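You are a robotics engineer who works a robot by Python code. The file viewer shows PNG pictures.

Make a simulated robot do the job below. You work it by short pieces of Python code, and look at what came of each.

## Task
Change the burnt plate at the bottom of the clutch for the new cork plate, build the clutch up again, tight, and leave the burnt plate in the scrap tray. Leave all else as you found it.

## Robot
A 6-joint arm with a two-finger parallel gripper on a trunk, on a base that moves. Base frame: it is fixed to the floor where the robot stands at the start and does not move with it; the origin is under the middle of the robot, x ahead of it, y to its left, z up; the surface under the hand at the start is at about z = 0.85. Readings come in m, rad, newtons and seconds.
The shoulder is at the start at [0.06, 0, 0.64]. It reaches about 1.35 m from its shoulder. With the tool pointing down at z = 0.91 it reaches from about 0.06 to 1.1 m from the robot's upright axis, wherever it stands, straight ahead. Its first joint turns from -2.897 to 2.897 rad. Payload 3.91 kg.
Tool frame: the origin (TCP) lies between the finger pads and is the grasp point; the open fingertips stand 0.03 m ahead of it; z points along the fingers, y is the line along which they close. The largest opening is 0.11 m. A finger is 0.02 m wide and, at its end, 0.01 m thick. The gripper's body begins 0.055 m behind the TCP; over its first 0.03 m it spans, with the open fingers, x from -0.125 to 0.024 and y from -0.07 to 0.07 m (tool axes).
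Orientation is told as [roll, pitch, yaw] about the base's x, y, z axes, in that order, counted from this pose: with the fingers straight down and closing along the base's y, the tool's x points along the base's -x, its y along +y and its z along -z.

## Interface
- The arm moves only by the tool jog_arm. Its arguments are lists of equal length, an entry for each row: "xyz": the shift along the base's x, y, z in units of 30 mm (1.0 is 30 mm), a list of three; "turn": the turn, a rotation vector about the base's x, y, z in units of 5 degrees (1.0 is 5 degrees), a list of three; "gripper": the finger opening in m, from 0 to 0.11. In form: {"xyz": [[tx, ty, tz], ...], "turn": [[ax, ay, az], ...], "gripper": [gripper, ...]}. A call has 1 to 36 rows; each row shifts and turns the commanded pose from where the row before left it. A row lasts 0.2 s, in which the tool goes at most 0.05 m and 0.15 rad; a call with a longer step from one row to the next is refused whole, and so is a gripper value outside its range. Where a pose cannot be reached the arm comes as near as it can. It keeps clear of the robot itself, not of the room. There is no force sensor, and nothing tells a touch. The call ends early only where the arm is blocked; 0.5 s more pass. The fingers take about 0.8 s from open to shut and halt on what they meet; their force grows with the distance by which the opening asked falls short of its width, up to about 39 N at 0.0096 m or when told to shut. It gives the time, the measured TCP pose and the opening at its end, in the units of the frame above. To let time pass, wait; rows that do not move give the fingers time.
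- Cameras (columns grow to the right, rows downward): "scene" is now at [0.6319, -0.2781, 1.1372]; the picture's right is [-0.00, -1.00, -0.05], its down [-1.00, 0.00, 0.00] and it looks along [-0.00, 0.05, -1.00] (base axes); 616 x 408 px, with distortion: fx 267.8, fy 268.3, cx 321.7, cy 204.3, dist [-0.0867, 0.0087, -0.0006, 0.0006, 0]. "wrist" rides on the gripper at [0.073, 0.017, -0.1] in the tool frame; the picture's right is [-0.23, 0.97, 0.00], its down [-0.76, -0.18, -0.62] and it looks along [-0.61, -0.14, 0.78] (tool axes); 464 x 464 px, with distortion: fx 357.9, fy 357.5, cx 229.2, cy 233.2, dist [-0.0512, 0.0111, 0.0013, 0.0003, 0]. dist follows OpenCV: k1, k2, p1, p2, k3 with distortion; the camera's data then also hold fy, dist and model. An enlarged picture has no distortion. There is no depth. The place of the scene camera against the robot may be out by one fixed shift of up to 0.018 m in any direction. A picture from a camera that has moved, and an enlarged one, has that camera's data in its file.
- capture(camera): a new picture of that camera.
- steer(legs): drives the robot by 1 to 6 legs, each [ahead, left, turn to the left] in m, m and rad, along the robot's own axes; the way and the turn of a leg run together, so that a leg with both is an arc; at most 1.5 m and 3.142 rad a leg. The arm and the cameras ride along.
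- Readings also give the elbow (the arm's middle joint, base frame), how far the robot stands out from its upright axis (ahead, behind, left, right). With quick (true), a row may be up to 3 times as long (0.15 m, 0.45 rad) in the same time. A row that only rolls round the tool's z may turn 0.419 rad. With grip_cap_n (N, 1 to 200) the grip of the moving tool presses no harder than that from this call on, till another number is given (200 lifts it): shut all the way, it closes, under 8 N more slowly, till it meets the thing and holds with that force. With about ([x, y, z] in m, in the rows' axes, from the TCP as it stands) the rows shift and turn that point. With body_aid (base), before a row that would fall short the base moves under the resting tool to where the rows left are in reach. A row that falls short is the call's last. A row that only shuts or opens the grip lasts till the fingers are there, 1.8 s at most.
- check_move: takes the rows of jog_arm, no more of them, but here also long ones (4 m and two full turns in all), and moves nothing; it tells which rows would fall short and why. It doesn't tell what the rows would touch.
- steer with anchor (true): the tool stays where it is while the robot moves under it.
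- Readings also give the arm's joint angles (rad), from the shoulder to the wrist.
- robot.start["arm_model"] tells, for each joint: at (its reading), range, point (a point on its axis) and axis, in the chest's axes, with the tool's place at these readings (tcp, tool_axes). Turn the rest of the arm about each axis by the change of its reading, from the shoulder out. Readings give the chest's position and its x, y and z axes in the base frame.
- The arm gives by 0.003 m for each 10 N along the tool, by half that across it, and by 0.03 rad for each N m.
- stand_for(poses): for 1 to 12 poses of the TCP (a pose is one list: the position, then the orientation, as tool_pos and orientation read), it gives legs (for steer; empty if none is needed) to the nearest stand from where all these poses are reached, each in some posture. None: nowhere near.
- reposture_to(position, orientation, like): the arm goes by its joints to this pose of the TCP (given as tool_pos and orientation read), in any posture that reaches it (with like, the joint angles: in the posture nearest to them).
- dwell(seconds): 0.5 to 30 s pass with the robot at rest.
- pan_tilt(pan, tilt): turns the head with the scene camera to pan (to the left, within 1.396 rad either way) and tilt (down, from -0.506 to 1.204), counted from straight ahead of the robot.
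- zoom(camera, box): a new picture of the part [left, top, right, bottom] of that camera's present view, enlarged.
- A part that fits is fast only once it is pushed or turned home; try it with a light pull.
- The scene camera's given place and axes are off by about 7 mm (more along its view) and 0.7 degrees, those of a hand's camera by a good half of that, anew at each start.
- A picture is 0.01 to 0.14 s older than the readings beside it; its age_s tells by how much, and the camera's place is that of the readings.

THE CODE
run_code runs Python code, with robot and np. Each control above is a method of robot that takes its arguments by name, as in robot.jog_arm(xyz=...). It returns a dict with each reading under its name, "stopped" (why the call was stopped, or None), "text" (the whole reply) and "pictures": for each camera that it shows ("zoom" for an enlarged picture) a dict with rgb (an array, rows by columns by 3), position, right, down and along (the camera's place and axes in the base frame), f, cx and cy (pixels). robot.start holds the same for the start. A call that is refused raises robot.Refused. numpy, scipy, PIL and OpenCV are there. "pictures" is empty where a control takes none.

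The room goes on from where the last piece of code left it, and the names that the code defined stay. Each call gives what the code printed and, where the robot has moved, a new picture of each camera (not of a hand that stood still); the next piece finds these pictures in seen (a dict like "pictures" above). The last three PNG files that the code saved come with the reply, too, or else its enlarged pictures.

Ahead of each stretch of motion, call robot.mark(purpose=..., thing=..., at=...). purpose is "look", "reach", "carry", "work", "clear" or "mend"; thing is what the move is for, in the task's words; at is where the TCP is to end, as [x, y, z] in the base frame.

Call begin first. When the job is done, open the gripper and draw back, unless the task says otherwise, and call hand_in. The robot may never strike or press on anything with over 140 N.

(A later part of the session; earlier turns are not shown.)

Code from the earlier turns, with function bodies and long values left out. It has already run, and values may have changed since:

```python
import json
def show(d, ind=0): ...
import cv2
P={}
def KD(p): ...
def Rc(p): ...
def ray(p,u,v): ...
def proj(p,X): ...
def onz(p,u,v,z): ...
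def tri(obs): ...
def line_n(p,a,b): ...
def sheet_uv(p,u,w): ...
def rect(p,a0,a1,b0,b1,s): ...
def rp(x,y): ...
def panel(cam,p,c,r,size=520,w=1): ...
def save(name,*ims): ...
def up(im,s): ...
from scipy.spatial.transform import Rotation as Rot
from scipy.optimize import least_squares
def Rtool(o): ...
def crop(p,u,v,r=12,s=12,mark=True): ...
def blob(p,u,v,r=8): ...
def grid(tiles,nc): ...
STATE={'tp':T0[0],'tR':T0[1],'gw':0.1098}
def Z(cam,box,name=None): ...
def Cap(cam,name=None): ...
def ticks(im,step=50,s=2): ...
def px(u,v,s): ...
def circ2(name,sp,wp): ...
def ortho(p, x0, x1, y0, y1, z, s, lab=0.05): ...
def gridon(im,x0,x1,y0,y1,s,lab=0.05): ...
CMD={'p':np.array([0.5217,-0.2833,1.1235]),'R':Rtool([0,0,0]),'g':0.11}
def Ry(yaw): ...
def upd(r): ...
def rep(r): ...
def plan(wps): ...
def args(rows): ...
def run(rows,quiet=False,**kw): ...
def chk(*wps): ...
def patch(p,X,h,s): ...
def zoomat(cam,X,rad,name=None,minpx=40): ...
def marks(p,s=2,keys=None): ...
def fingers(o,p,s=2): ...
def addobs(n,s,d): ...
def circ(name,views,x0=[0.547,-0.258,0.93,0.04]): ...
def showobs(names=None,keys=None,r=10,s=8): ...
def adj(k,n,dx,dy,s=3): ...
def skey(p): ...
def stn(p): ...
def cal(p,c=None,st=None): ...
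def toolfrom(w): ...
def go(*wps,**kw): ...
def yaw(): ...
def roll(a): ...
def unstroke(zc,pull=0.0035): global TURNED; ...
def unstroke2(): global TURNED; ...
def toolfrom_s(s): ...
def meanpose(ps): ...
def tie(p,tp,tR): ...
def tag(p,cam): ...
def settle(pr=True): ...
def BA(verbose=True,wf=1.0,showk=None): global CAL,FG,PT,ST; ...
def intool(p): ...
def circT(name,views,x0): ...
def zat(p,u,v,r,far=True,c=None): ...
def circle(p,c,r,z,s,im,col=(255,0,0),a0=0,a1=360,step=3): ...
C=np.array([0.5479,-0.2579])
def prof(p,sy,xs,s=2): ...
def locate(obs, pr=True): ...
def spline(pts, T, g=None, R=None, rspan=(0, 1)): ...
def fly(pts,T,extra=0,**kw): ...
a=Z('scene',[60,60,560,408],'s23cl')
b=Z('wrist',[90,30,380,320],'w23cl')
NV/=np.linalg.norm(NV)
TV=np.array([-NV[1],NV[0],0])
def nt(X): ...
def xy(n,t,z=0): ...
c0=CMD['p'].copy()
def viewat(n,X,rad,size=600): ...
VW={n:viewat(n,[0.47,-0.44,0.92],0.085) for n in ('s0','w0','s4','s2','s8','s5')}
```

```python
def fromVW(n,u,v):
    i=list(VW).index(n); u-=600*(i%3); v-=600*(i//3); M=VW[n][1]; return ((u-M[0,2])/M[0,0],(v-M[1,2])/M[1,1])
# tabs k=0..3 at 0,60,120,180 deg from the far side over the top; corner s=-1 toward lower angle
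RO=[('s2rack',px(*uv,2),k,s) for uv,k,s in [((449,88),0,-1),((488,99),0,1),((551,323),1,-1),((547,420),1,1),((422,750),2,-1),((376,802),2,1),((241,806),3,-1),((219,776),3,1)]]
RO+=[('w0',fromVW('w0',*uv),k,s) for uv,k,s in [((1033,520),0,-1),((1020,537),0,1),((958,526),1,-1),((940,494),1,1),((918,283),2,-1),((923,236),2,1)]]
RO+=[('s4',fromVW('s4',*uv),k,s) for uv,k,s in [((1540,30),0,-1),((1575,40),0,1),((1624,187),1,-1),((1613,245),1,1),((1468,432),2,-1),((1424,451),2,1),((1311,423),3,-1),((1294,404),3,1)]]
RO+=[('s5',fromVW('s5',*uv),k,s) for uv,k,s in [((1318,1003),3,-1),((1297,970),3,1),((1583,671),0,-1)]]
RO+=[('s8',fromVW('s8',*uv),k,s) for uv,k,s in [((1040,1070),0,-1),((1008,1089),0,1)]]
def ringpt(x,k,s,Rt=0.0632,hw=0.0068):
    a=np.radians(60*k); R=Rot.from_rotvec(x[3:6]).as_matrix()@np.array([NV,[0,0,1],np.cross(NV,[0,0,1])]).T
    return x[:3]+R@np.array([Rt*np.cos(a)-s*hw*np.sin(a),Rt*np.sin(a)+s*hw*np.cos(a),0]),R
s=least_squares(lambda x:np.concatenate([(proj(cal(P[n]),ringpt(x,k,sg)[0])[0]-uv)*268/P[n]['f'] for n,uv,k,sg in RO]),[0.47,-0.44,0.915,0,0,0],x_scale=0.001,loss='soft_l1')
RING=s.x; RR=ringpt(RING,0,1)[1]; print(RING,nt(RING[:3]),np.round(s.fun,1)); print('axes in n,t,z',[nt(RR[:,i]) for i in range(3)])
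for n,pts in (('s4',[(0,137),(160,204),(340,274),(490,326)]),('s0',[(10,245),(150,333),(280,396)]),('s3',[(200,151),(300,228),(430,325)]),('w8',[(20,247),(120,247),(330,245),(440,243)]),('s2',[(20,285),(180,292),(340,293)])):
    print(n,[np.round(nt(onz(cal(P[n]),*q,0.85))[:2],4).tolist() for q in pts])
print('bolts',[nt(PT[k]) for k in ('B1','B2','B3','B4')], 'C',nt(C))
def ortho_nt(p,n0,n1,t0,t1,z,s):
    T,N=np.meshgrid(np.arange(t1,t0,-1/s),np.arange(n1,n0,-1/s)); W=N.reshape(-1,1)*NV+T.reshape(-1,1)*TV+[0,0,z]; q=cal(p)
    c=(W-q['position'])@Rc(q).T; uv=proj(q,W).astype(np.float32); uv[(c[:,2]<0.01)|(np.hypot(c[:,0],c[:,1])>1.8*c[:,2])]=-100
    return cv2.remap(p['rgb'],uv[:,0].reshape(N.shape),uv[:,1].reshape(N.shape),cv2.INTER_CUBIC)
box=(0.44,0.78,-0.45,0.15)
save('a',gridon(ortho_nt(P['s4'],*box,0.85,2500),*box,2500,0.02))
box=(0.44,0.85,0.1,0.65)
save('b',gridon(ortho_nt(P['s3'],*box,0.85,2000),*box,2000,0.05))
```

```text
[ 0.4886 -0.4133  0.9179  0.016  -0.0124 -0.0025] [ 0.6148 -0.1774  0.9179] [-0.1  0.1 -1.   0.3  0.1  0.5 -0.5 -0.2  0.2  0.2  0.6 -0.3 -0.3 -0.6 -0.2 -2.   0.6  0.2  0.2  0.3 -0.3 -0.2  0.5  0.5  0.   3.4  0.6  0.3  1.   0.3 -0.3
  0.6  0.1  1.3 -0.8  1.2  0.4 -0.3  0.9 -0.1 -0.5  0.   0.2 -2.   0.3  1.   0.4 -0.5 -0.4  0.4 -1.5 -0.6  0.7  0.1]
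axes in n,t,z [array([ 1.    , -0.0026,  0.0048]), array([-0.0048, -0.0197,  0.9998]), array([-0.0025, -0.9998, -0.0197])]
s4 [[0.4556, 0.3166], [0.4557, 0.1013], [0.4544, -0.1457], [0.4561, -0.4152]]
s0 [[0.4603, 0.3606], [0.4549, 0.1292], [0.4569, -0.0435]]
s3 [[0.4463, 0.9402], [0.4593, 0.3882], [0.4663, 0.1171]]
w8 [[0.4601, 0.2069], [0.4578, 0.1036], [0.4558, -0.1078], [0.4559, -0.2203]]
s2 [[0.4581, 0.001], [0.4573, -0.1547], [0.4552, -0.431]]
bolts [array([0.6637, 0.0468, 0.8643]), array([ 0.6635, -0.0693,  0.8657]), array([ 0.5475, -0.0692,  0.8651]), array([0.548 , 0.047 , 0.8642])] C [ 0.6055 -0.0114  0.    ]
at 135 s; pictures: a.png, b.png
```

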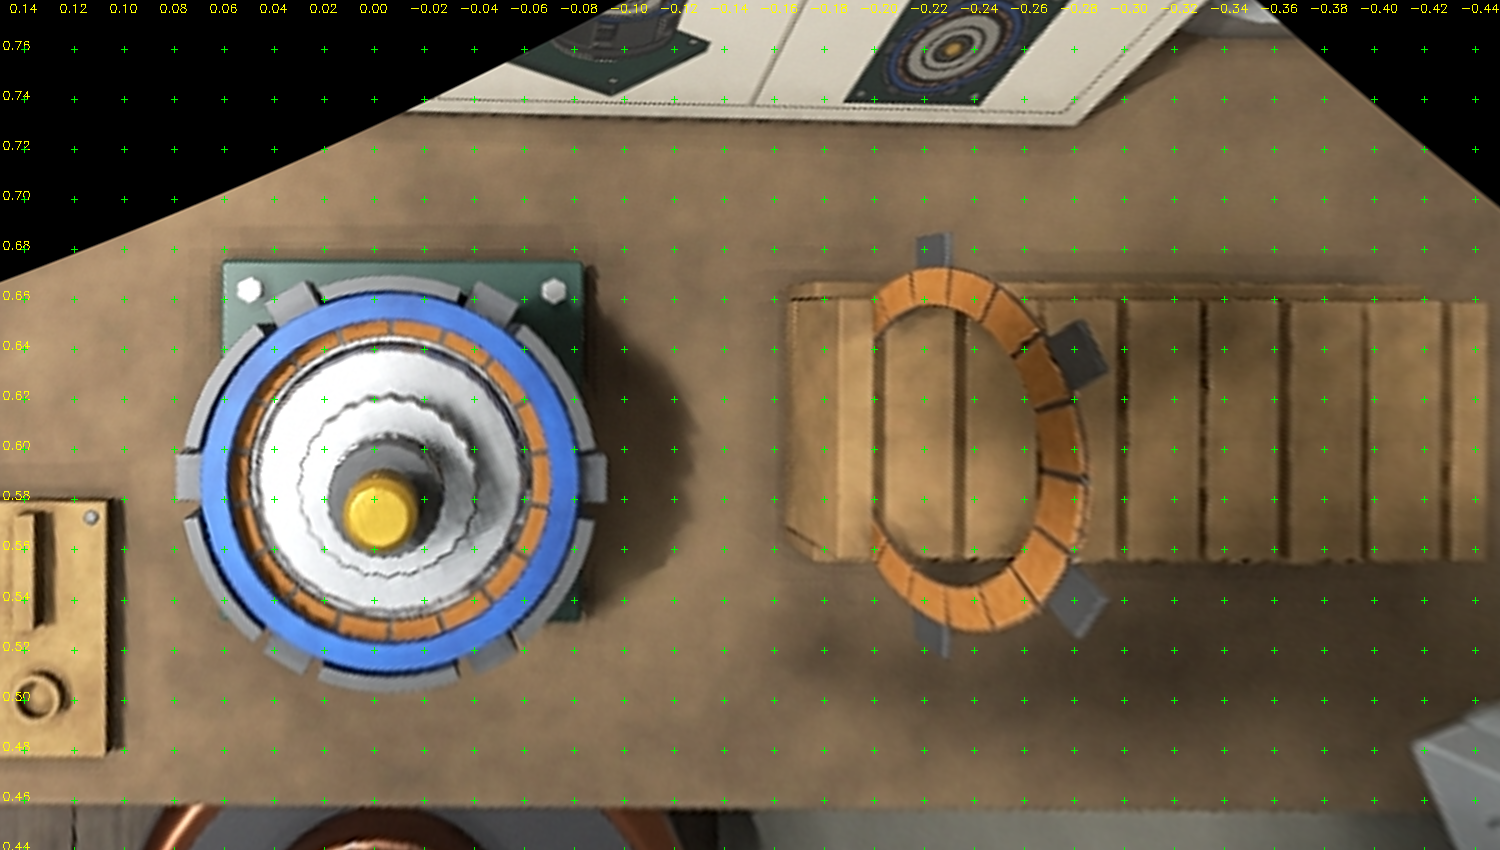

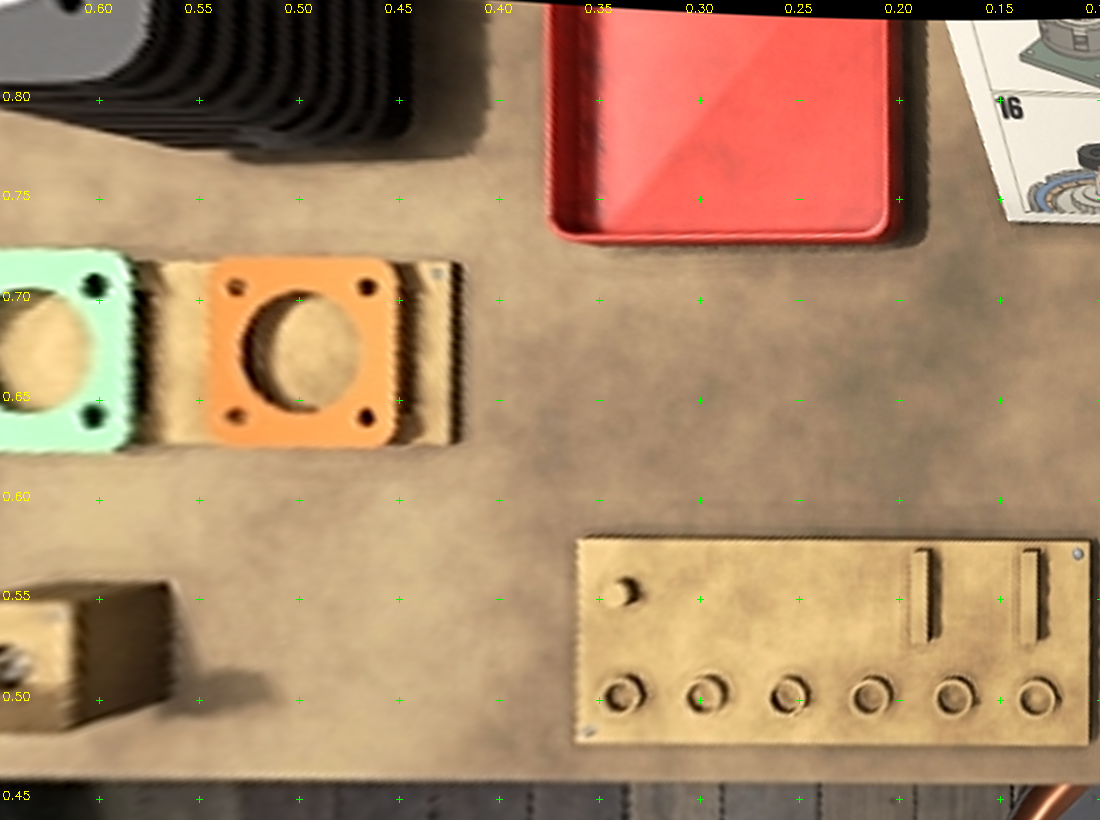

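```python
ZV=np.array([0,0,1.]); YAWN=np.arctan2(NV[1],NV[0])
def Rflat(psi,ysign):
    z=np.cos(psi)*NV+np.sin(psi)*TV; y=ysign*ZV; return np.array([np.cross(y,z),y,z]).T
def rowsto(poses,p=None,R=None,nsub=1):
    p=CMD['p'] if p is None else p; R=CMD['R'] if R is None else R; rows=[]
    for p1,R1,k in poses:
        rv=Rot.from_matrix(R1@R.T).as_rotvec()
        rows+=[((np.array(p1)-p)/k,rv/k,0.03)]*k; p,R=np.array(p1),R1
    return rows
for t in (-0.16,0.46):
  for ys in (1,-1):
    Rf=Rflat(0,ys)
    rows=rowsto([(xy(0.6148,-0.178,1.06),Ry(YAWN),1),(xy(0.45,t,0.95),Rf,10),(xy(0.4235,t,0.852),Rf,2)])
    print(t,ys,robot.check_move(**args(rows))['text'],'\n')
print(json.dumps(robot.start['arm_model'],default=lambda o:o.tolist()))
```

```text
-0.16 1 would fall short: row 11, 12, 13 (row 11: joint 3 at its end (1 is at the shoulder); short by 0.004 m and 0.035 rad; no clear posture reaches the last pose from here; it does with the base 0.141 m ahead and 0.141 to the left; it does with the tool turned by [0.157, 0.332, 0.367] rad about the base axes; with body_aid the robot looks for a place from which the rows are in reach) 

-0.16 -1 would fall short: row 9, 10, 11, 12, 13 (row 9: joint 6 at its end (1 is at the shoulder); short by 0.006 m and 0.052 rad; no clear posture reaches the last pose from here; it does with the base 0.141 m ahead and 0.141 to the left; it does with the tool turned by [0.157, 0.332, 0.367] rad about the base axes; with body_aid the robot looks for a place from which the rows are in reach) 

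0.46 1 would fall short: row 9, 10, 11, 12, 13 (row 9: joint 6 at its end (1 is at the shoulder); short by 0.032 m and 0.105 rad; another posture of the arm reaches the last pose; with body_aid the robot looks for a place from which the rows are in reach) 

0.46 -1 every row is in reach 

{"at": [0.5517, -0.08063, 0.0, 1.56067, 0.0007, 1.65998, -0.55152], "range": [[-2.86234, 2.86234], [-1.46608, 2.05949], [0.0, 0.0], [0.03491, 2.56563], [-2.86234, 2.86234], [-2.00713, 2.00713], [-3.00197, 3.00197]], "point": [[-0.0012, 0.0004, -0.1493], [-0.0015, 0.0006, 0.0007], [-0.0141, 0.0082, 0.1779], [-0.0044, 0.002, 0.5953], [0.1404, -0.0872, 0.6576], [0.4559, -0.2814, 0.6923], [0.4562, -0.2815, 0.6223]], "axis": [[0.0024, -0.0009, -1.0], [0.5242, 0.8516, 0.0005], [0.0, 0.0, 0.0], [0.5242, 0.8516, 0.0005], [0.8479, -0.5219, 0.0932], [0.5241, 0.8516, 0.0012], [0.0042, -0.0011, -1.0]], "slides": [false, false, false, false, false, false, false], "tcp": [0.4568, -0.2816, 0.4873], "tool_axes": [[-1.0, 0.0001, -0.0042], [0.0001, 1.0, -0.0011], [0.0042, -0.0011, -1.0]]}
at 135 s; pictures: scene, wrist
```

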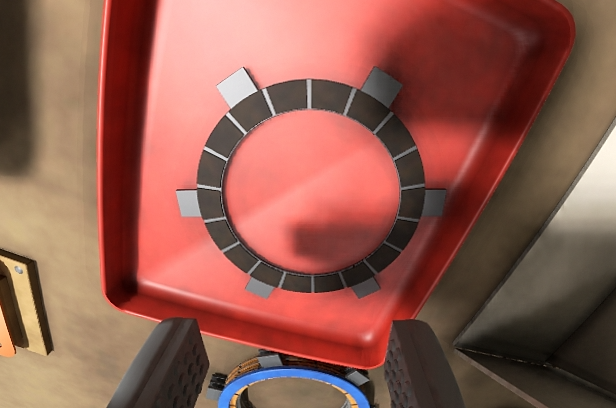

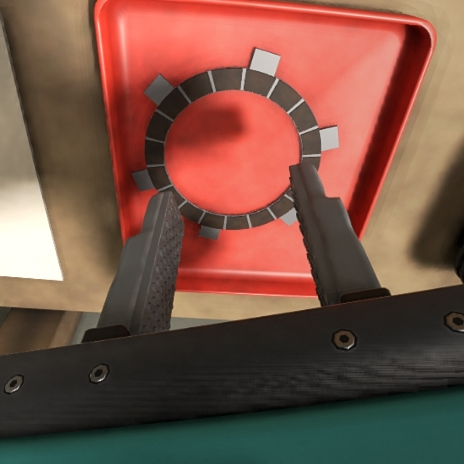

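```python
AM=robot.start['arm_model']; IDX=[0,1,3,4,5,6]; CH=np.array(robot.start['chest position']); CHR=np.array(robot.start['chest axes']).T
def fk(q,pts=False):
    R=np.eye(3); t=np.zeros(3); J=[]
    for i,qi in zip(IDX,q):
        a=np.array(AM['axis'][i]); a=a/np.linalg.norm(a); p=np.array(AM['point'][i]); J.append(CH+CHR@(R@p+t))
        Ri=Rot.from_rotvec(a*(qi-AM['at'][i])).as_matrix(); t=t+R@(p-Ri@p); R=R@Ri
    X=CH+CHR@(R@np.array(AM['tcp'])+t); Rt=CHR@R@np.array(AM['tool_axes']).T
    return (X,Rt,J) if pts else (X,Rt)
def ik(p,R,q0):
    def f(q):
        X,Rt=fk(q); return np.r_[X-p,0.2*Rot.from_matrix(Rt@R.T).as_rotvec()]
    return least_squares(f,q0).x
def sim(rows,p=None,R=None,q=None,ring=True,pr=True):
    p=CMD['p'].copy() if p is None else p.copy(); R=CMD['R'].copy() if R is None else R; q=STATE['q'][IDX] if q is None else q
    for i,(d,rv,g) in enumerate(rows):
        p=p+d; R=Rot.from_rotvec(rv).as_matrix()@R; q1=ik(p,R,q); dq=np.abs(q1-q).max(); q=q1
        a=np.radians(np.arange(0,360,15)); pts=[np.c_[0.0635*np.cos(a),0*a,0.07+0.0635*np.sin(a)]] if ring else []
        pts.append(np.array([[x,y,z] for x in (-0.125,0.024) for y in (-0.07,0.07) for z in (-0.055,-0.12)]+[[0.1,0.017,-0.1],[0,g/2+.01,0.03],[0,-g/2-.01,0.03]]))
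        W=p+np.vstack(pts)@R.T; N=np.array([nt(w) for w in W])
        over=N[:,0]>0.44; cl=np.hypot(N[:,0]-0.6055,N[:,1]+0.0114)<0.08
        if pr: print(i,nt(p).round(3),q.round(2),'dq',round(dq,2),'low over bench',N[over,2].min().round(3) if over.any() else None,'over clutch',N[cl,2].min().round(3) if cl.any() else None,'max n',N[:,0].max().round(3),'max t',N[:,1].max().round(3))
    return p,R,q
PICK=xy(0.6146,-0.1783,0.988); Rf=Rflat(0,-1); LAY=xy(0.4225,0.435,0.852)
sv=dict(CMD); CMD=dict(p=PICK.copy(),R=Ry(YAWN),g=0.0)
qp=ik(PICK,Ry(YAWN),STATE['q'][IDX]); print(qp)
rows=spline([xy(0.6146,-0.1783,1.02),xy(0.6146,-0.1783,1.045),xy(0.58,-0.15,1.09),xy(0.5,0.0,1.11),xy(0.45,0.22,1.06),xy(0.425,0.39,0.96),xy(0.4225,0.435,0.90),xy(0.4225,0.435,0.865)],7.0,R=Rf,rspan=(0.1,0.92))
pe,Re,qe=sim(rows,q=qp); print(max(np.linalg.norm(r[0]) for r in rows),max(np.linalg.norm(r[1]) for r in rows))
CMD=sv
```

```text
[ 0.7677  0.0018  1.7255 -0.0001  1.4143 -0.3465]
0 [ 0.615 -0.178  0.99 ] [ 0.77  0.    1.72 -0.    1.42 -0.35] dq 0.0 low over bench 0.856 over clutch None max n 0.74 max t -0.108
1 [ 0.615 -0.178  0.996] [ 0.77  0.    1.71 -0.    1.43 -0.35] dq 0.01 low over bench 0.862 over clutch None max n 0.74 max t -0.108
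2 [ 0.615 -0.178  1.005] [ 0.77  0.    1.7  -0.    1.45 -0.35] dq 0.02 low over bench 0.872 over clutch None max n 0.74 max t -0.108
3 [ 0.615 -0.178  1.018] [ 0.77 -0.    1.67 -0.    1.47 -0.35] dq 0.02 low over bench 0.885 over clutch None max n 0.74 max t -0.108
4 [ 0.615 -0.178  1.035] [ 0.77 -0.    1.64 -0.    1.5  -0.35] dq 0.03 low over bench 0.901 over clutch None max n 0.74 max t -0.108
5 [ 0.613 -0.178  1.052] [ 0.77 -0.    1.61 -0.    1.53 -0.35] dq 0.03 low over bench 0.918 over clutch None max n 0.738 max t -0.108
6 [ 0.602 -0.17   1.071] [ 0.76 -0.02  1.6  -0.    1.56 -0.35] dq 0.03 low over bench 0.937 over clutch None max n 0.727 max t -0.099
7 [ 0.585 -0.156  1.087] [ 0.74 -0.08  1.63 -0.03  1.53 -0.36] dq 0.05 low over bench 0.953 over clutch None max n 0.711 max t -0.075
8 [ 0.573 -0.139  1.094] [ 0.7  -0.12  1.66 -0.06  1.48 -0.38] dq 0.05 low over bench 0.961 over clutch None max n 0.698 max t -0.047
9 [ 0.56  -0.117  1.099] [ 0.66 -0.18  1.71 -0.09  1.43 -0.38] dq 0.05 low over bench 0.968 over clutch 1.159 max n 0.683 max t -0.013
10 [ 0.545 -0.091  1.103] [ 0.6  -0.23  1.75 -0.14  1.38 -0.36] dq 0.06 low over bench 0.974 over clutch 1.047 max n 0.666 max t 0.024
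11 [ 0.53  -0.061  1.107] [ 0.52 -0.29  1.8  -0.19  1.33 -0.34] dq 0.08 low over bench 0.98 over clutch 0.987 max n 0.646 max t 0.064
12 [ 0.514 -0.03   1.109] [ 0.43 -0.34  1.85 -0.26  1.28 -0.29] dq 0.09 low over bench 0.986 over clutch 0.988 max n 0.626 max t 0.106
13 [0.5   0.001 1.11 ] [ 0.33 -0.39  1.89 -0.34  1.24 -0.24] dq 0.1 low over bench 0.992 over clutch 0.992 max n 0.605 max t 0.147
14 [0.487 0.033 1.108] [ 0.21 -0.43  1.94 -0.44  1.2  -0.17] dq 0.11 low over bench 0.995 over clutch 0.995 max n 0.585 max t 0.187
15 [0.478 0.066 1.103] [ 0.09 -0.45  1.98 -0.55  1.18 -0.08] dq 0.13 low over bench 0.997 over clutch 0.997 max n 0.576 max t 0.228
16 [0.47  0.101 1.096] [-0.04 -0.46  2.03 -0.68  1.16  0.02] dq 0.13 low over bench 0.997 over clutch None max n 0.573 max t 0.268
17 [0.464 0.136 1.087] [-0.17 -0.47  2.07 -0.8   1.16  0.12] dq 0.12 low over bench 0.995 over clutch None max n 0.572 max t 0.307
18 [0.458 0.17  1.076] [-0.28 -0.46  2.1  -0.92  1.16  0.2 ] dq 0.12 low over bench 0.993 over clutch None max n 0.57 max t 0.343
19 [0.453 0.203 1.066] [-0.38 -0.44  2.14 -1.04  1.17  0.28] dq 0.11 low over bench 0.991 over clutch None max n 0.569 max t 0.377
20 [0.447 0.235 1.055] [-0.47 -0.42  2.17 -1.14  1.18  0.35] dq 0.11 low over bench 0.99 over clutch None max n 0.567 max t 0.407
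21 [0.442 0.265 1.042] [-0.54 -0.39  2.2  -1.24  1.19  0.41] dq 0.1 low over bench 0.986 over clutch None max n 0.565 max t 0.435
22 [0.437 0.295 1.027] [-0.6  -0.35  2.23 -1.34  1.2   0.46] dq 0.1 low over bench 0.98 over clutch None max n 0.563 max t 0.46
23 [0.433 0.323 1.011] [-0.65 -0.32  2.26 -1.43  1.21  0.52] dq 0.09 low over bench 0.973 over clutch None max n 0.562 max t 0.483
24 [0.43  0.348 0.994] [-0.69 -0.28  2.29 -1.52  1.22  0.56] dq 0.09 low over bench 0.965 over clutch None max n 0.56 max t 0.502
25 [0.427 0.371 0.977] [-0.72 -0.24  2.31 -1.61  1.23  0.61] dq 0.08 low over bench 0.956 over clutch None max n 0.558 max t 0.517
26 [0.425 0.39  0.96 ] [-0.74 -0.2   2.33 -1.68  1.24  0.64] dq 0.08 low over bench 0.948 over clutch None max n 0.558 max t 0.529
27 [0.424 0.408 0.943] [-0.75 -0.16  2.35 -1.76  1.26  0.68] dq 0.07 low over bench 0.932 over clutch None max n 0.557 max t 0.54
28 [0.423 0.424 0.926] [-0.76 -0.12  2.37 -1.82  1.27  0.72] dq 0.06 low over bench 0.916 over clutch None max n 0.556 max t 0.549
29 [0.423 0.433 0.91 ] [-0.77 -0.08  2.37 -1.83  1.29  0.75] dq 0.04 low over bench 0.9 over clutch None max n 0.556 max t 0.558
30 [0.422 0.435 0.895] [-0.77 -0.06  2.38 -1.83  1.3   0.79] dq 0.03 low over bench 0.885 over clutch None max n 0.556 max t 0.56
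31 [0.422 0.435 0.883] [-0.77 -0.04  2.39 -1.84  1.31  0.81] dq 0.03 low over bench 0.873 over clutch None max n 0.556 max t 0.56
32 [0.422 0.435 0.873] [-0.77 -0.03  2.4  -1.85  1.31  0.84] dq 0.02 low over bench 0.863 over clutch None max n 0.556 max t 0.56
33 [0.422 0.435 0.867] [-0.77 -0.02  2.41 -1.85  1.32  0.85] dq 0.01 low over bench 0.857 over clutch None max n 0.556 max t 0.56
34 [0.422 0.435 0.865] [-0.77 -0.02  2.41 -1.85  1.32  0.86] dq 0.0 low over bench 0.855 over clutch None max n 0.556 max t 0.56
0.036658166794910775 0.1094333727681517
at 135 s; pictures: none, as the robot has not moved
```

```python
robot.mark(purpose='reach', thing='new cork plate', at=PICK.tolist())
r=fly([xy(0.74,0.255,0.985),xy(0.665,0.17,1.03),xy(0.625,0.0,1.055),xy(0.615,-0.15,1.05),xy(0.6146,-0.1793,1.03),xy(0.6146,-0.1793,1.01)],4.4,R=Ry(YAWN),rspan=(0.1,0.8),g=0.026)
s26=Cap('scene','s26'); w26=Cap('wrist','w26')
a=Z('scene',[170,20,470,408],'s26z'); b=Z('wrist',[130,20,340,300],'w26z')
def ringdraw(p,x,s=2):
    o=up(p['rgb'],s).copy(); R=ringpt(x,0,1)[1]
    a=np.radians(np.arange(0,360,5))
    for r_ in (0.042,0.054):
        for q in (proj(cal(p),x[:3]+np.c_[r_*np.cos(a),r_*np.sin(a),0*a]@R.T)+.5)*s-.5: cv2.circle(o,(int(q[0]),int(q[1])),1,(0,255,255),-1)
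    for k in range(6):
        for sg in (-1,1):
            q=(proj(cal(p),ringpt(x,k,sg)[0])[0]+.5)*s-.5; cv2.drawMarker(o,(int(q[0]),int(q[1])),(255,0,0),cv2.MARKER_CROSS,9,1)
    return o
save('a',ringdraw(a,RING)); save('b',ringdraw(b,RING))
```

```text
max step 0.0408 0.031
t 139.8 pos [ 0.4878 -0.4158  1.0103] ori [0.001, 0.0, -0.422] gw 0.026 err mm [ 0.2 -0.9  0.3] rot [ 0.001 -0.    -0.001] q7 -0.349 stopped None
  settled [ 0.4872 -0.415   1.01  ] err mm [-0.4 -0.1  0. ] rot [-0.     0.    -0.001]
at 140 s; pictures: scene, wrist, a.png, b.png
```

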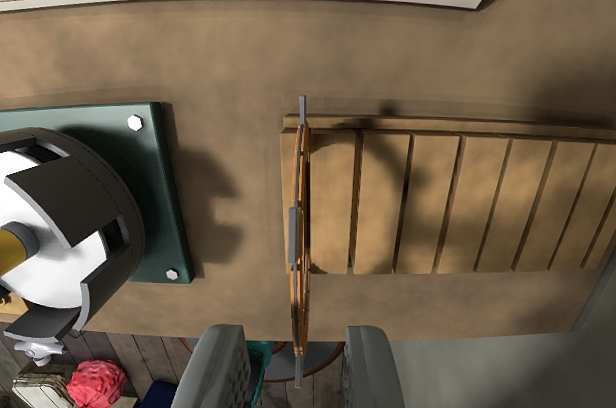

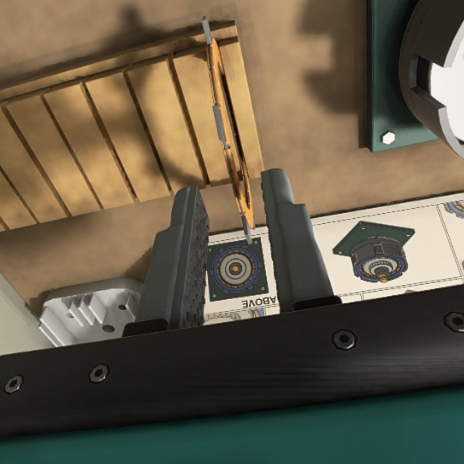

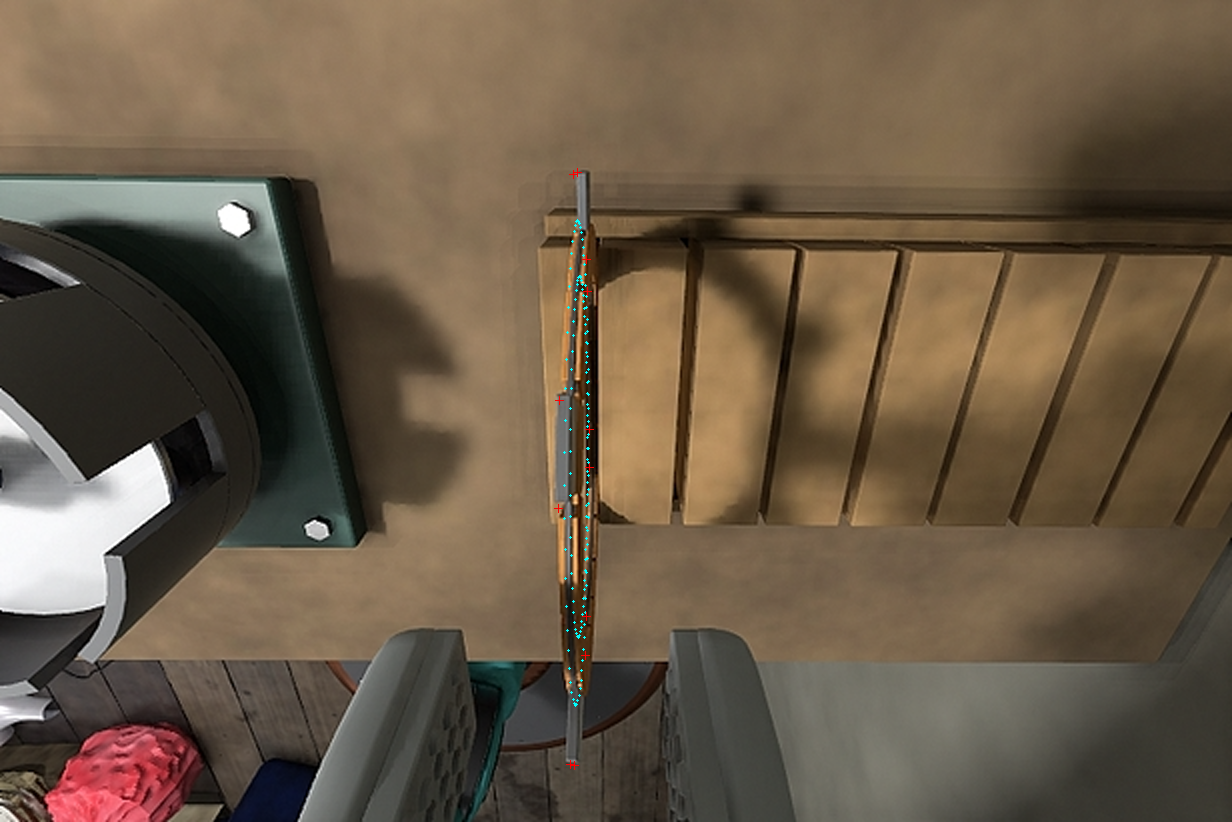

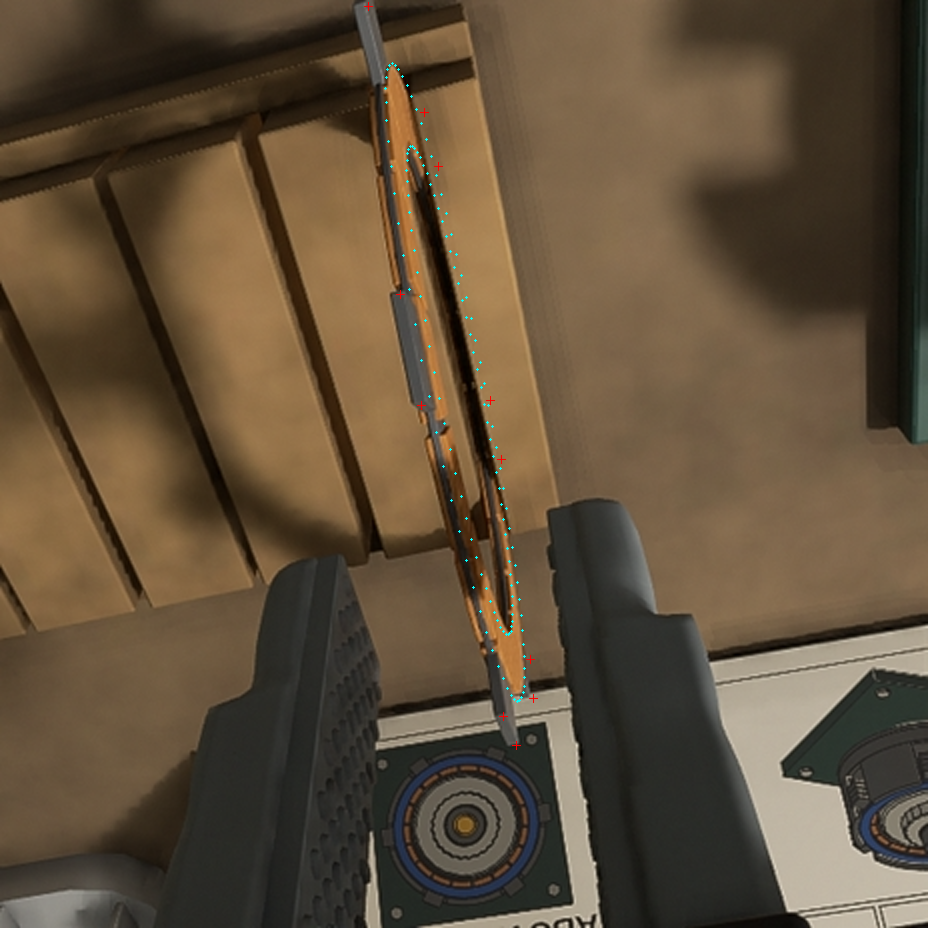

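```python
r=go(dict(p=xy(0.615,-0.1792,0.9865),v=0.08,ease=True),dict(g=0.0),grip_cap_n=30)
NEW0=dict(p=STATE['tp'].copy(),cmd=CMD['p'].copy())
robot.mark(purpose='carry', thing='new cork plate', at=LAY.tolist())
r=go(dict(d=[0,0,0.045],v=0.08,ease=True))
s27=Cap('scene','s27'); w27=Cap('wrist','w27')
a=Z('scene',[170,20,470,408],'s27z'); b=Z('wrist',[130,20,340,300],'w27z')
R2=RING.copy(); R2[:3]+=STATE['tp']-NEW0['p']
save('a',ringdraw(a,R2)); save('b',ringdraw(b,R2))
```

```text
t 141.8 pos [ 0.4858 -0.4151  0.9885] ori [0.005, 0.004, -0.422] gw 0.0025 err mm [-2.2 -0.1  2. ] rot [ 0.006  0.002 -0.001] q7 -0.351 stopped None
  settled [ 0.4861 -0.4144  0.9888] err mm [-1.9  0.5  2.3] rot [ 0.005  0.003 -0.001]
t 143.3 pos [ 0.4866 -0.4137  1.034 ] ori [0.005, 0.004, -0.422] gw 0.0021 err mm [-1.4  1.3  2.5] rot [ 0.006  0.002 -0.001] q7 -0.349 stopped None
  settled [ 0.4868 -0.414   1.0339] err mm [-1.2  1.   2.4] rot [ 0.005  0.003 -0.002]
at 143 s; pictures: scene, wrist, a.png, b.png
```

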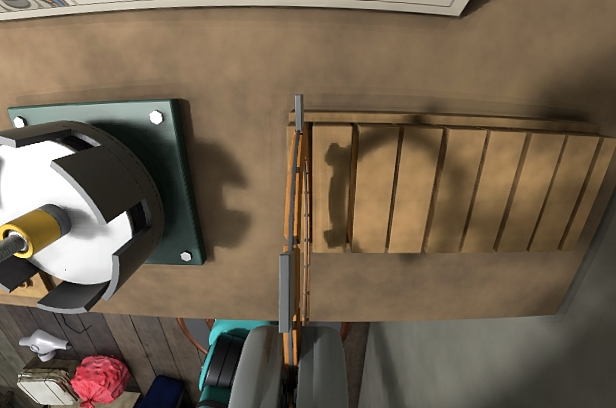

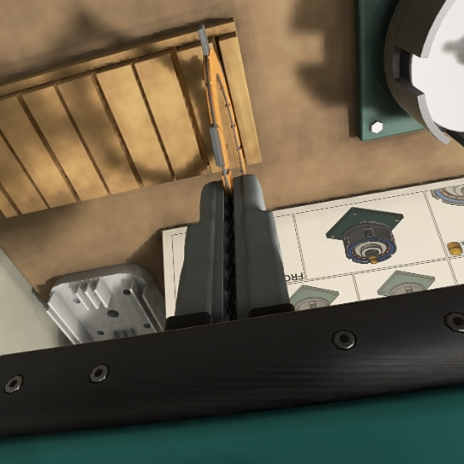

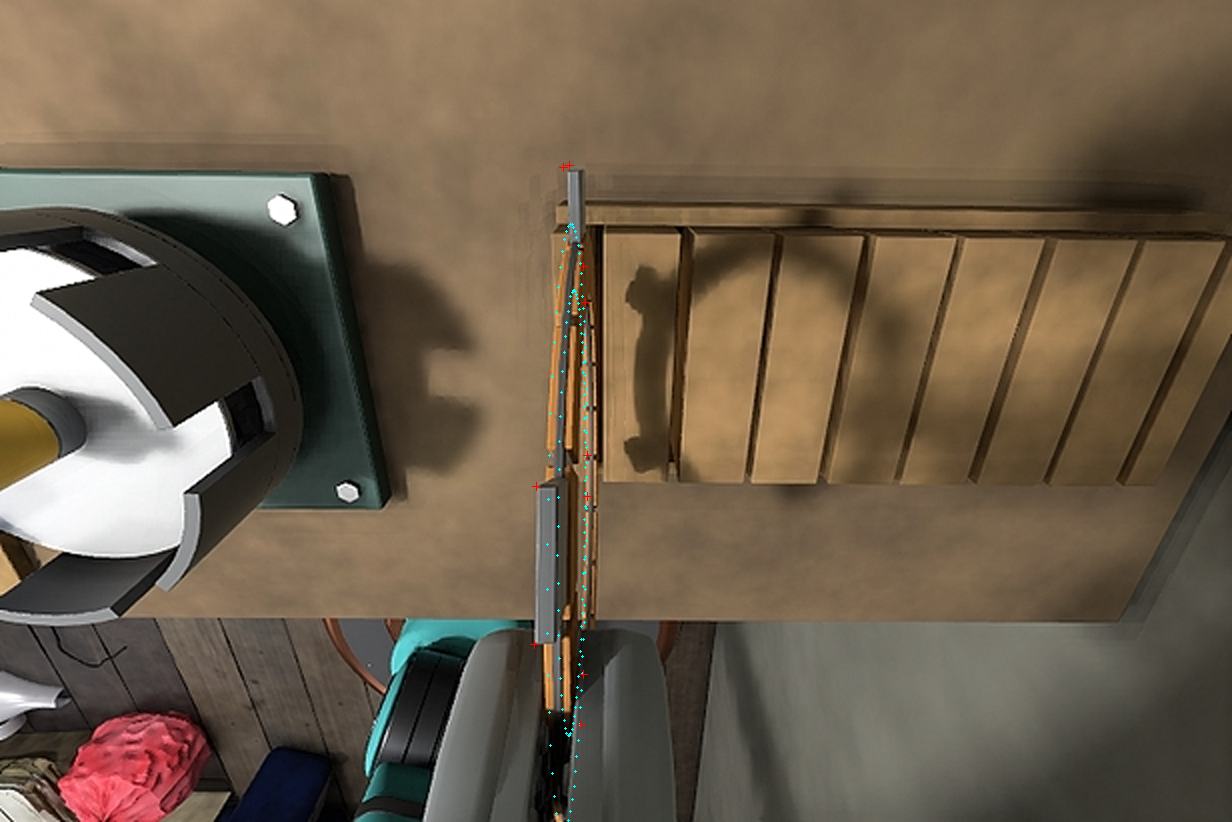

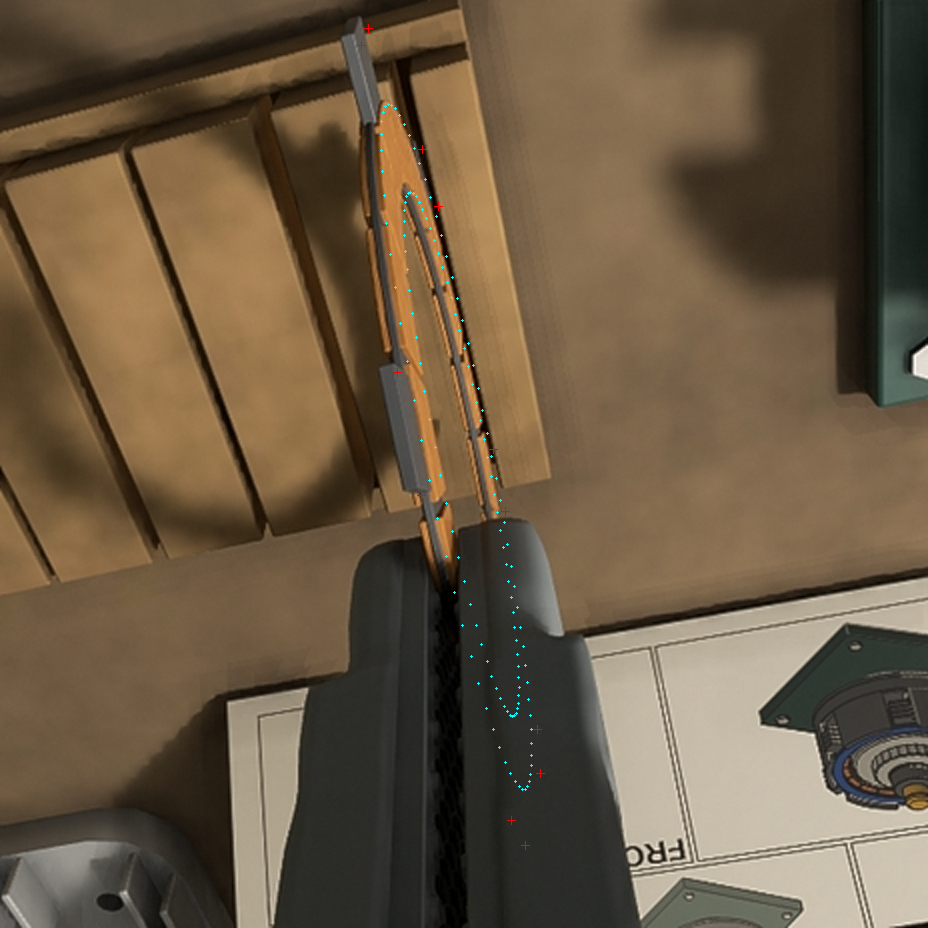

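```python
r=fly([xy(0.612,-0.177,1.055),xy(0.575,-0.15,1.095),xy(0.495,0.0,1.115),xy(0.447,0.22,1.06),xy(0.423,0.39,0.96),xy(0.420,0.435,0.90),xy(0.420,0.435,0.866)],6.4,R=Rf,rspan=(0.06,0.92))
print(r['text'])
s28=Cap('scene','s28'); w28=Cap('wrist','w28')
```

```text
max step 0.0384 0.114
t 150.7 pos [0.562  0.2266 0.8681] ori [-1.566, -0.001, 1.15] gw 0.0021 err mm [0.9 1.3 2.1] rot [0.003 0.004 0.   ] q7 0.845 stopped None
  settled [0.5611 0.2257 0.8683] err mm [-0.   0.4  2.3] rot [0.003 0.002 0.   ]
clock: 150.7
tool_pos: [0.562, 0.2266, 0.8681]
orientation: [-1.566, -0.001, 1.15]
gripper_width: 0.0021
joint angles: [-0.778, -0.031, 0.0, 2.41, -1.843, 1.314, 0.845]
elbow: [0.0795, 0.0176, 1.2333]
joints allow a turn about the tool's z of: [2.094, -3.84]
robot x, y, heading: [0.0017, 0.0015, -0.005]
stands out: [0.593, 0.305, 0.384, 0.305]
chest position: [0.0621, 0.0004, 0.6392]
chest axes: [[1.0, 0.0, -0.0022], [0.0, 1.0, -0.001], [0.0022, 0.001, 1.0]]
head pan, tilt: [0.002, 0.401]
at 151 s; pictures: scene, wrist
```

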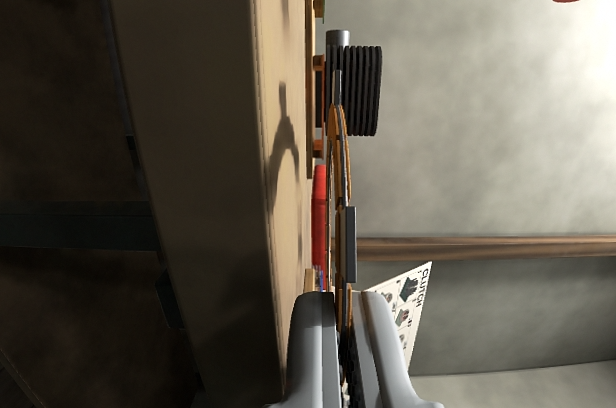

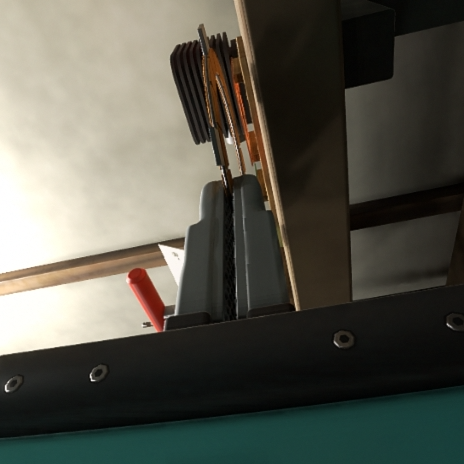

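```python
a=Z('scene',[220,20,400,408],'s28z'); b=Z('wrist',[170,0,370,310],'w28z')
save('a',ticks(a['rgb'],s=2)); save('b',ticks(b['rgb'],s=2))
print(nt(STATE['tp']))
def dots(p,Xs,s=2):
    o=up(p['rgb'],s).copy()
    for X,col in Xs:
        for q in (proj(cal(p),X)+.5)*s-.5:
            if np.all(np.abs(q)<1e4): cv2.circle(o,(int(q[0]),int(q[1])),1,col,-1)
    return o
L=[([xy(0.4565,t,0.85) for t in np.arange(0.2,0.56,0.005)],(0,255,255))]
save('a',dots(a,L)); save('b',dots(b,L))
```

```text
[0.4198 0.4353 0.8683]
at 151 s; pictures: a.png, b.png
```

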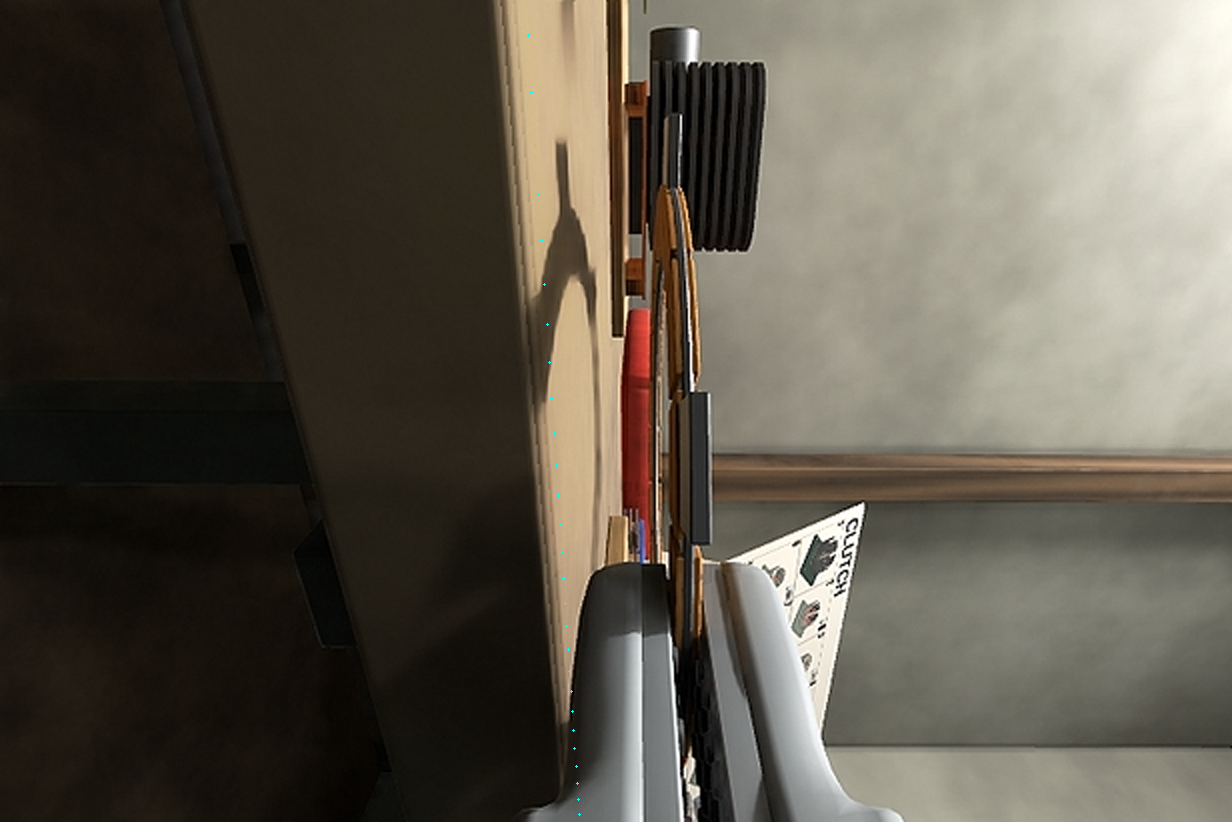

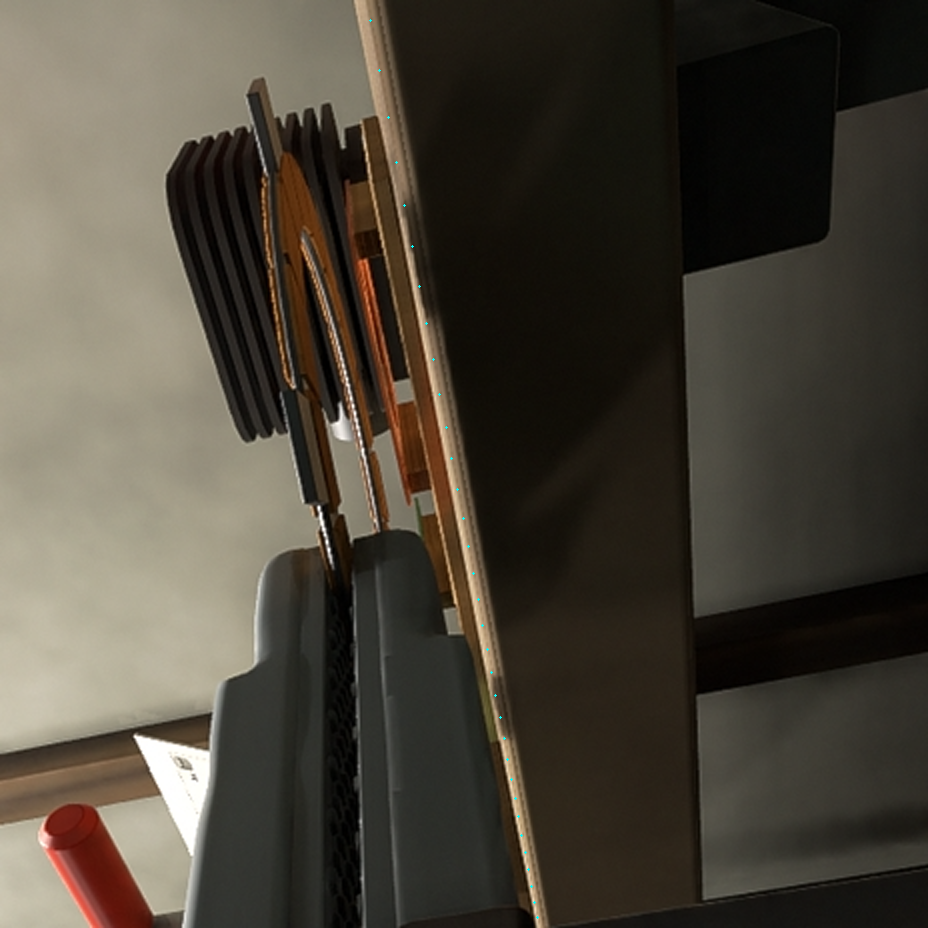

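```python
r=go(dict(d=xy(0.0015,0,-0.0172),v=0.04,ease=True))
a=Z('scene',[270,40,400,330],'s29z'); b=Z('wrist',[170,0,300,230],'w29z')
save('a',up(a['rgb'],2)); save('b',up(b['rgb'],2))
```

```text
t 151.8 pos [0.5613 0.2261 0.8527] ori [-1.566, -0.001, 1.15] gw 0.0021 err mm [-1.2  1.4  3.9] rot [0.003 0.004 0.   ] q7 0.883 stopped None
  settled [0.5611 0.2261 0.8527] err mm [-1.4  1.4  3.9] rot [0.003 0.002 0.   ]
at 152 s; pictures: scene, wrist, a.png, b.png
```

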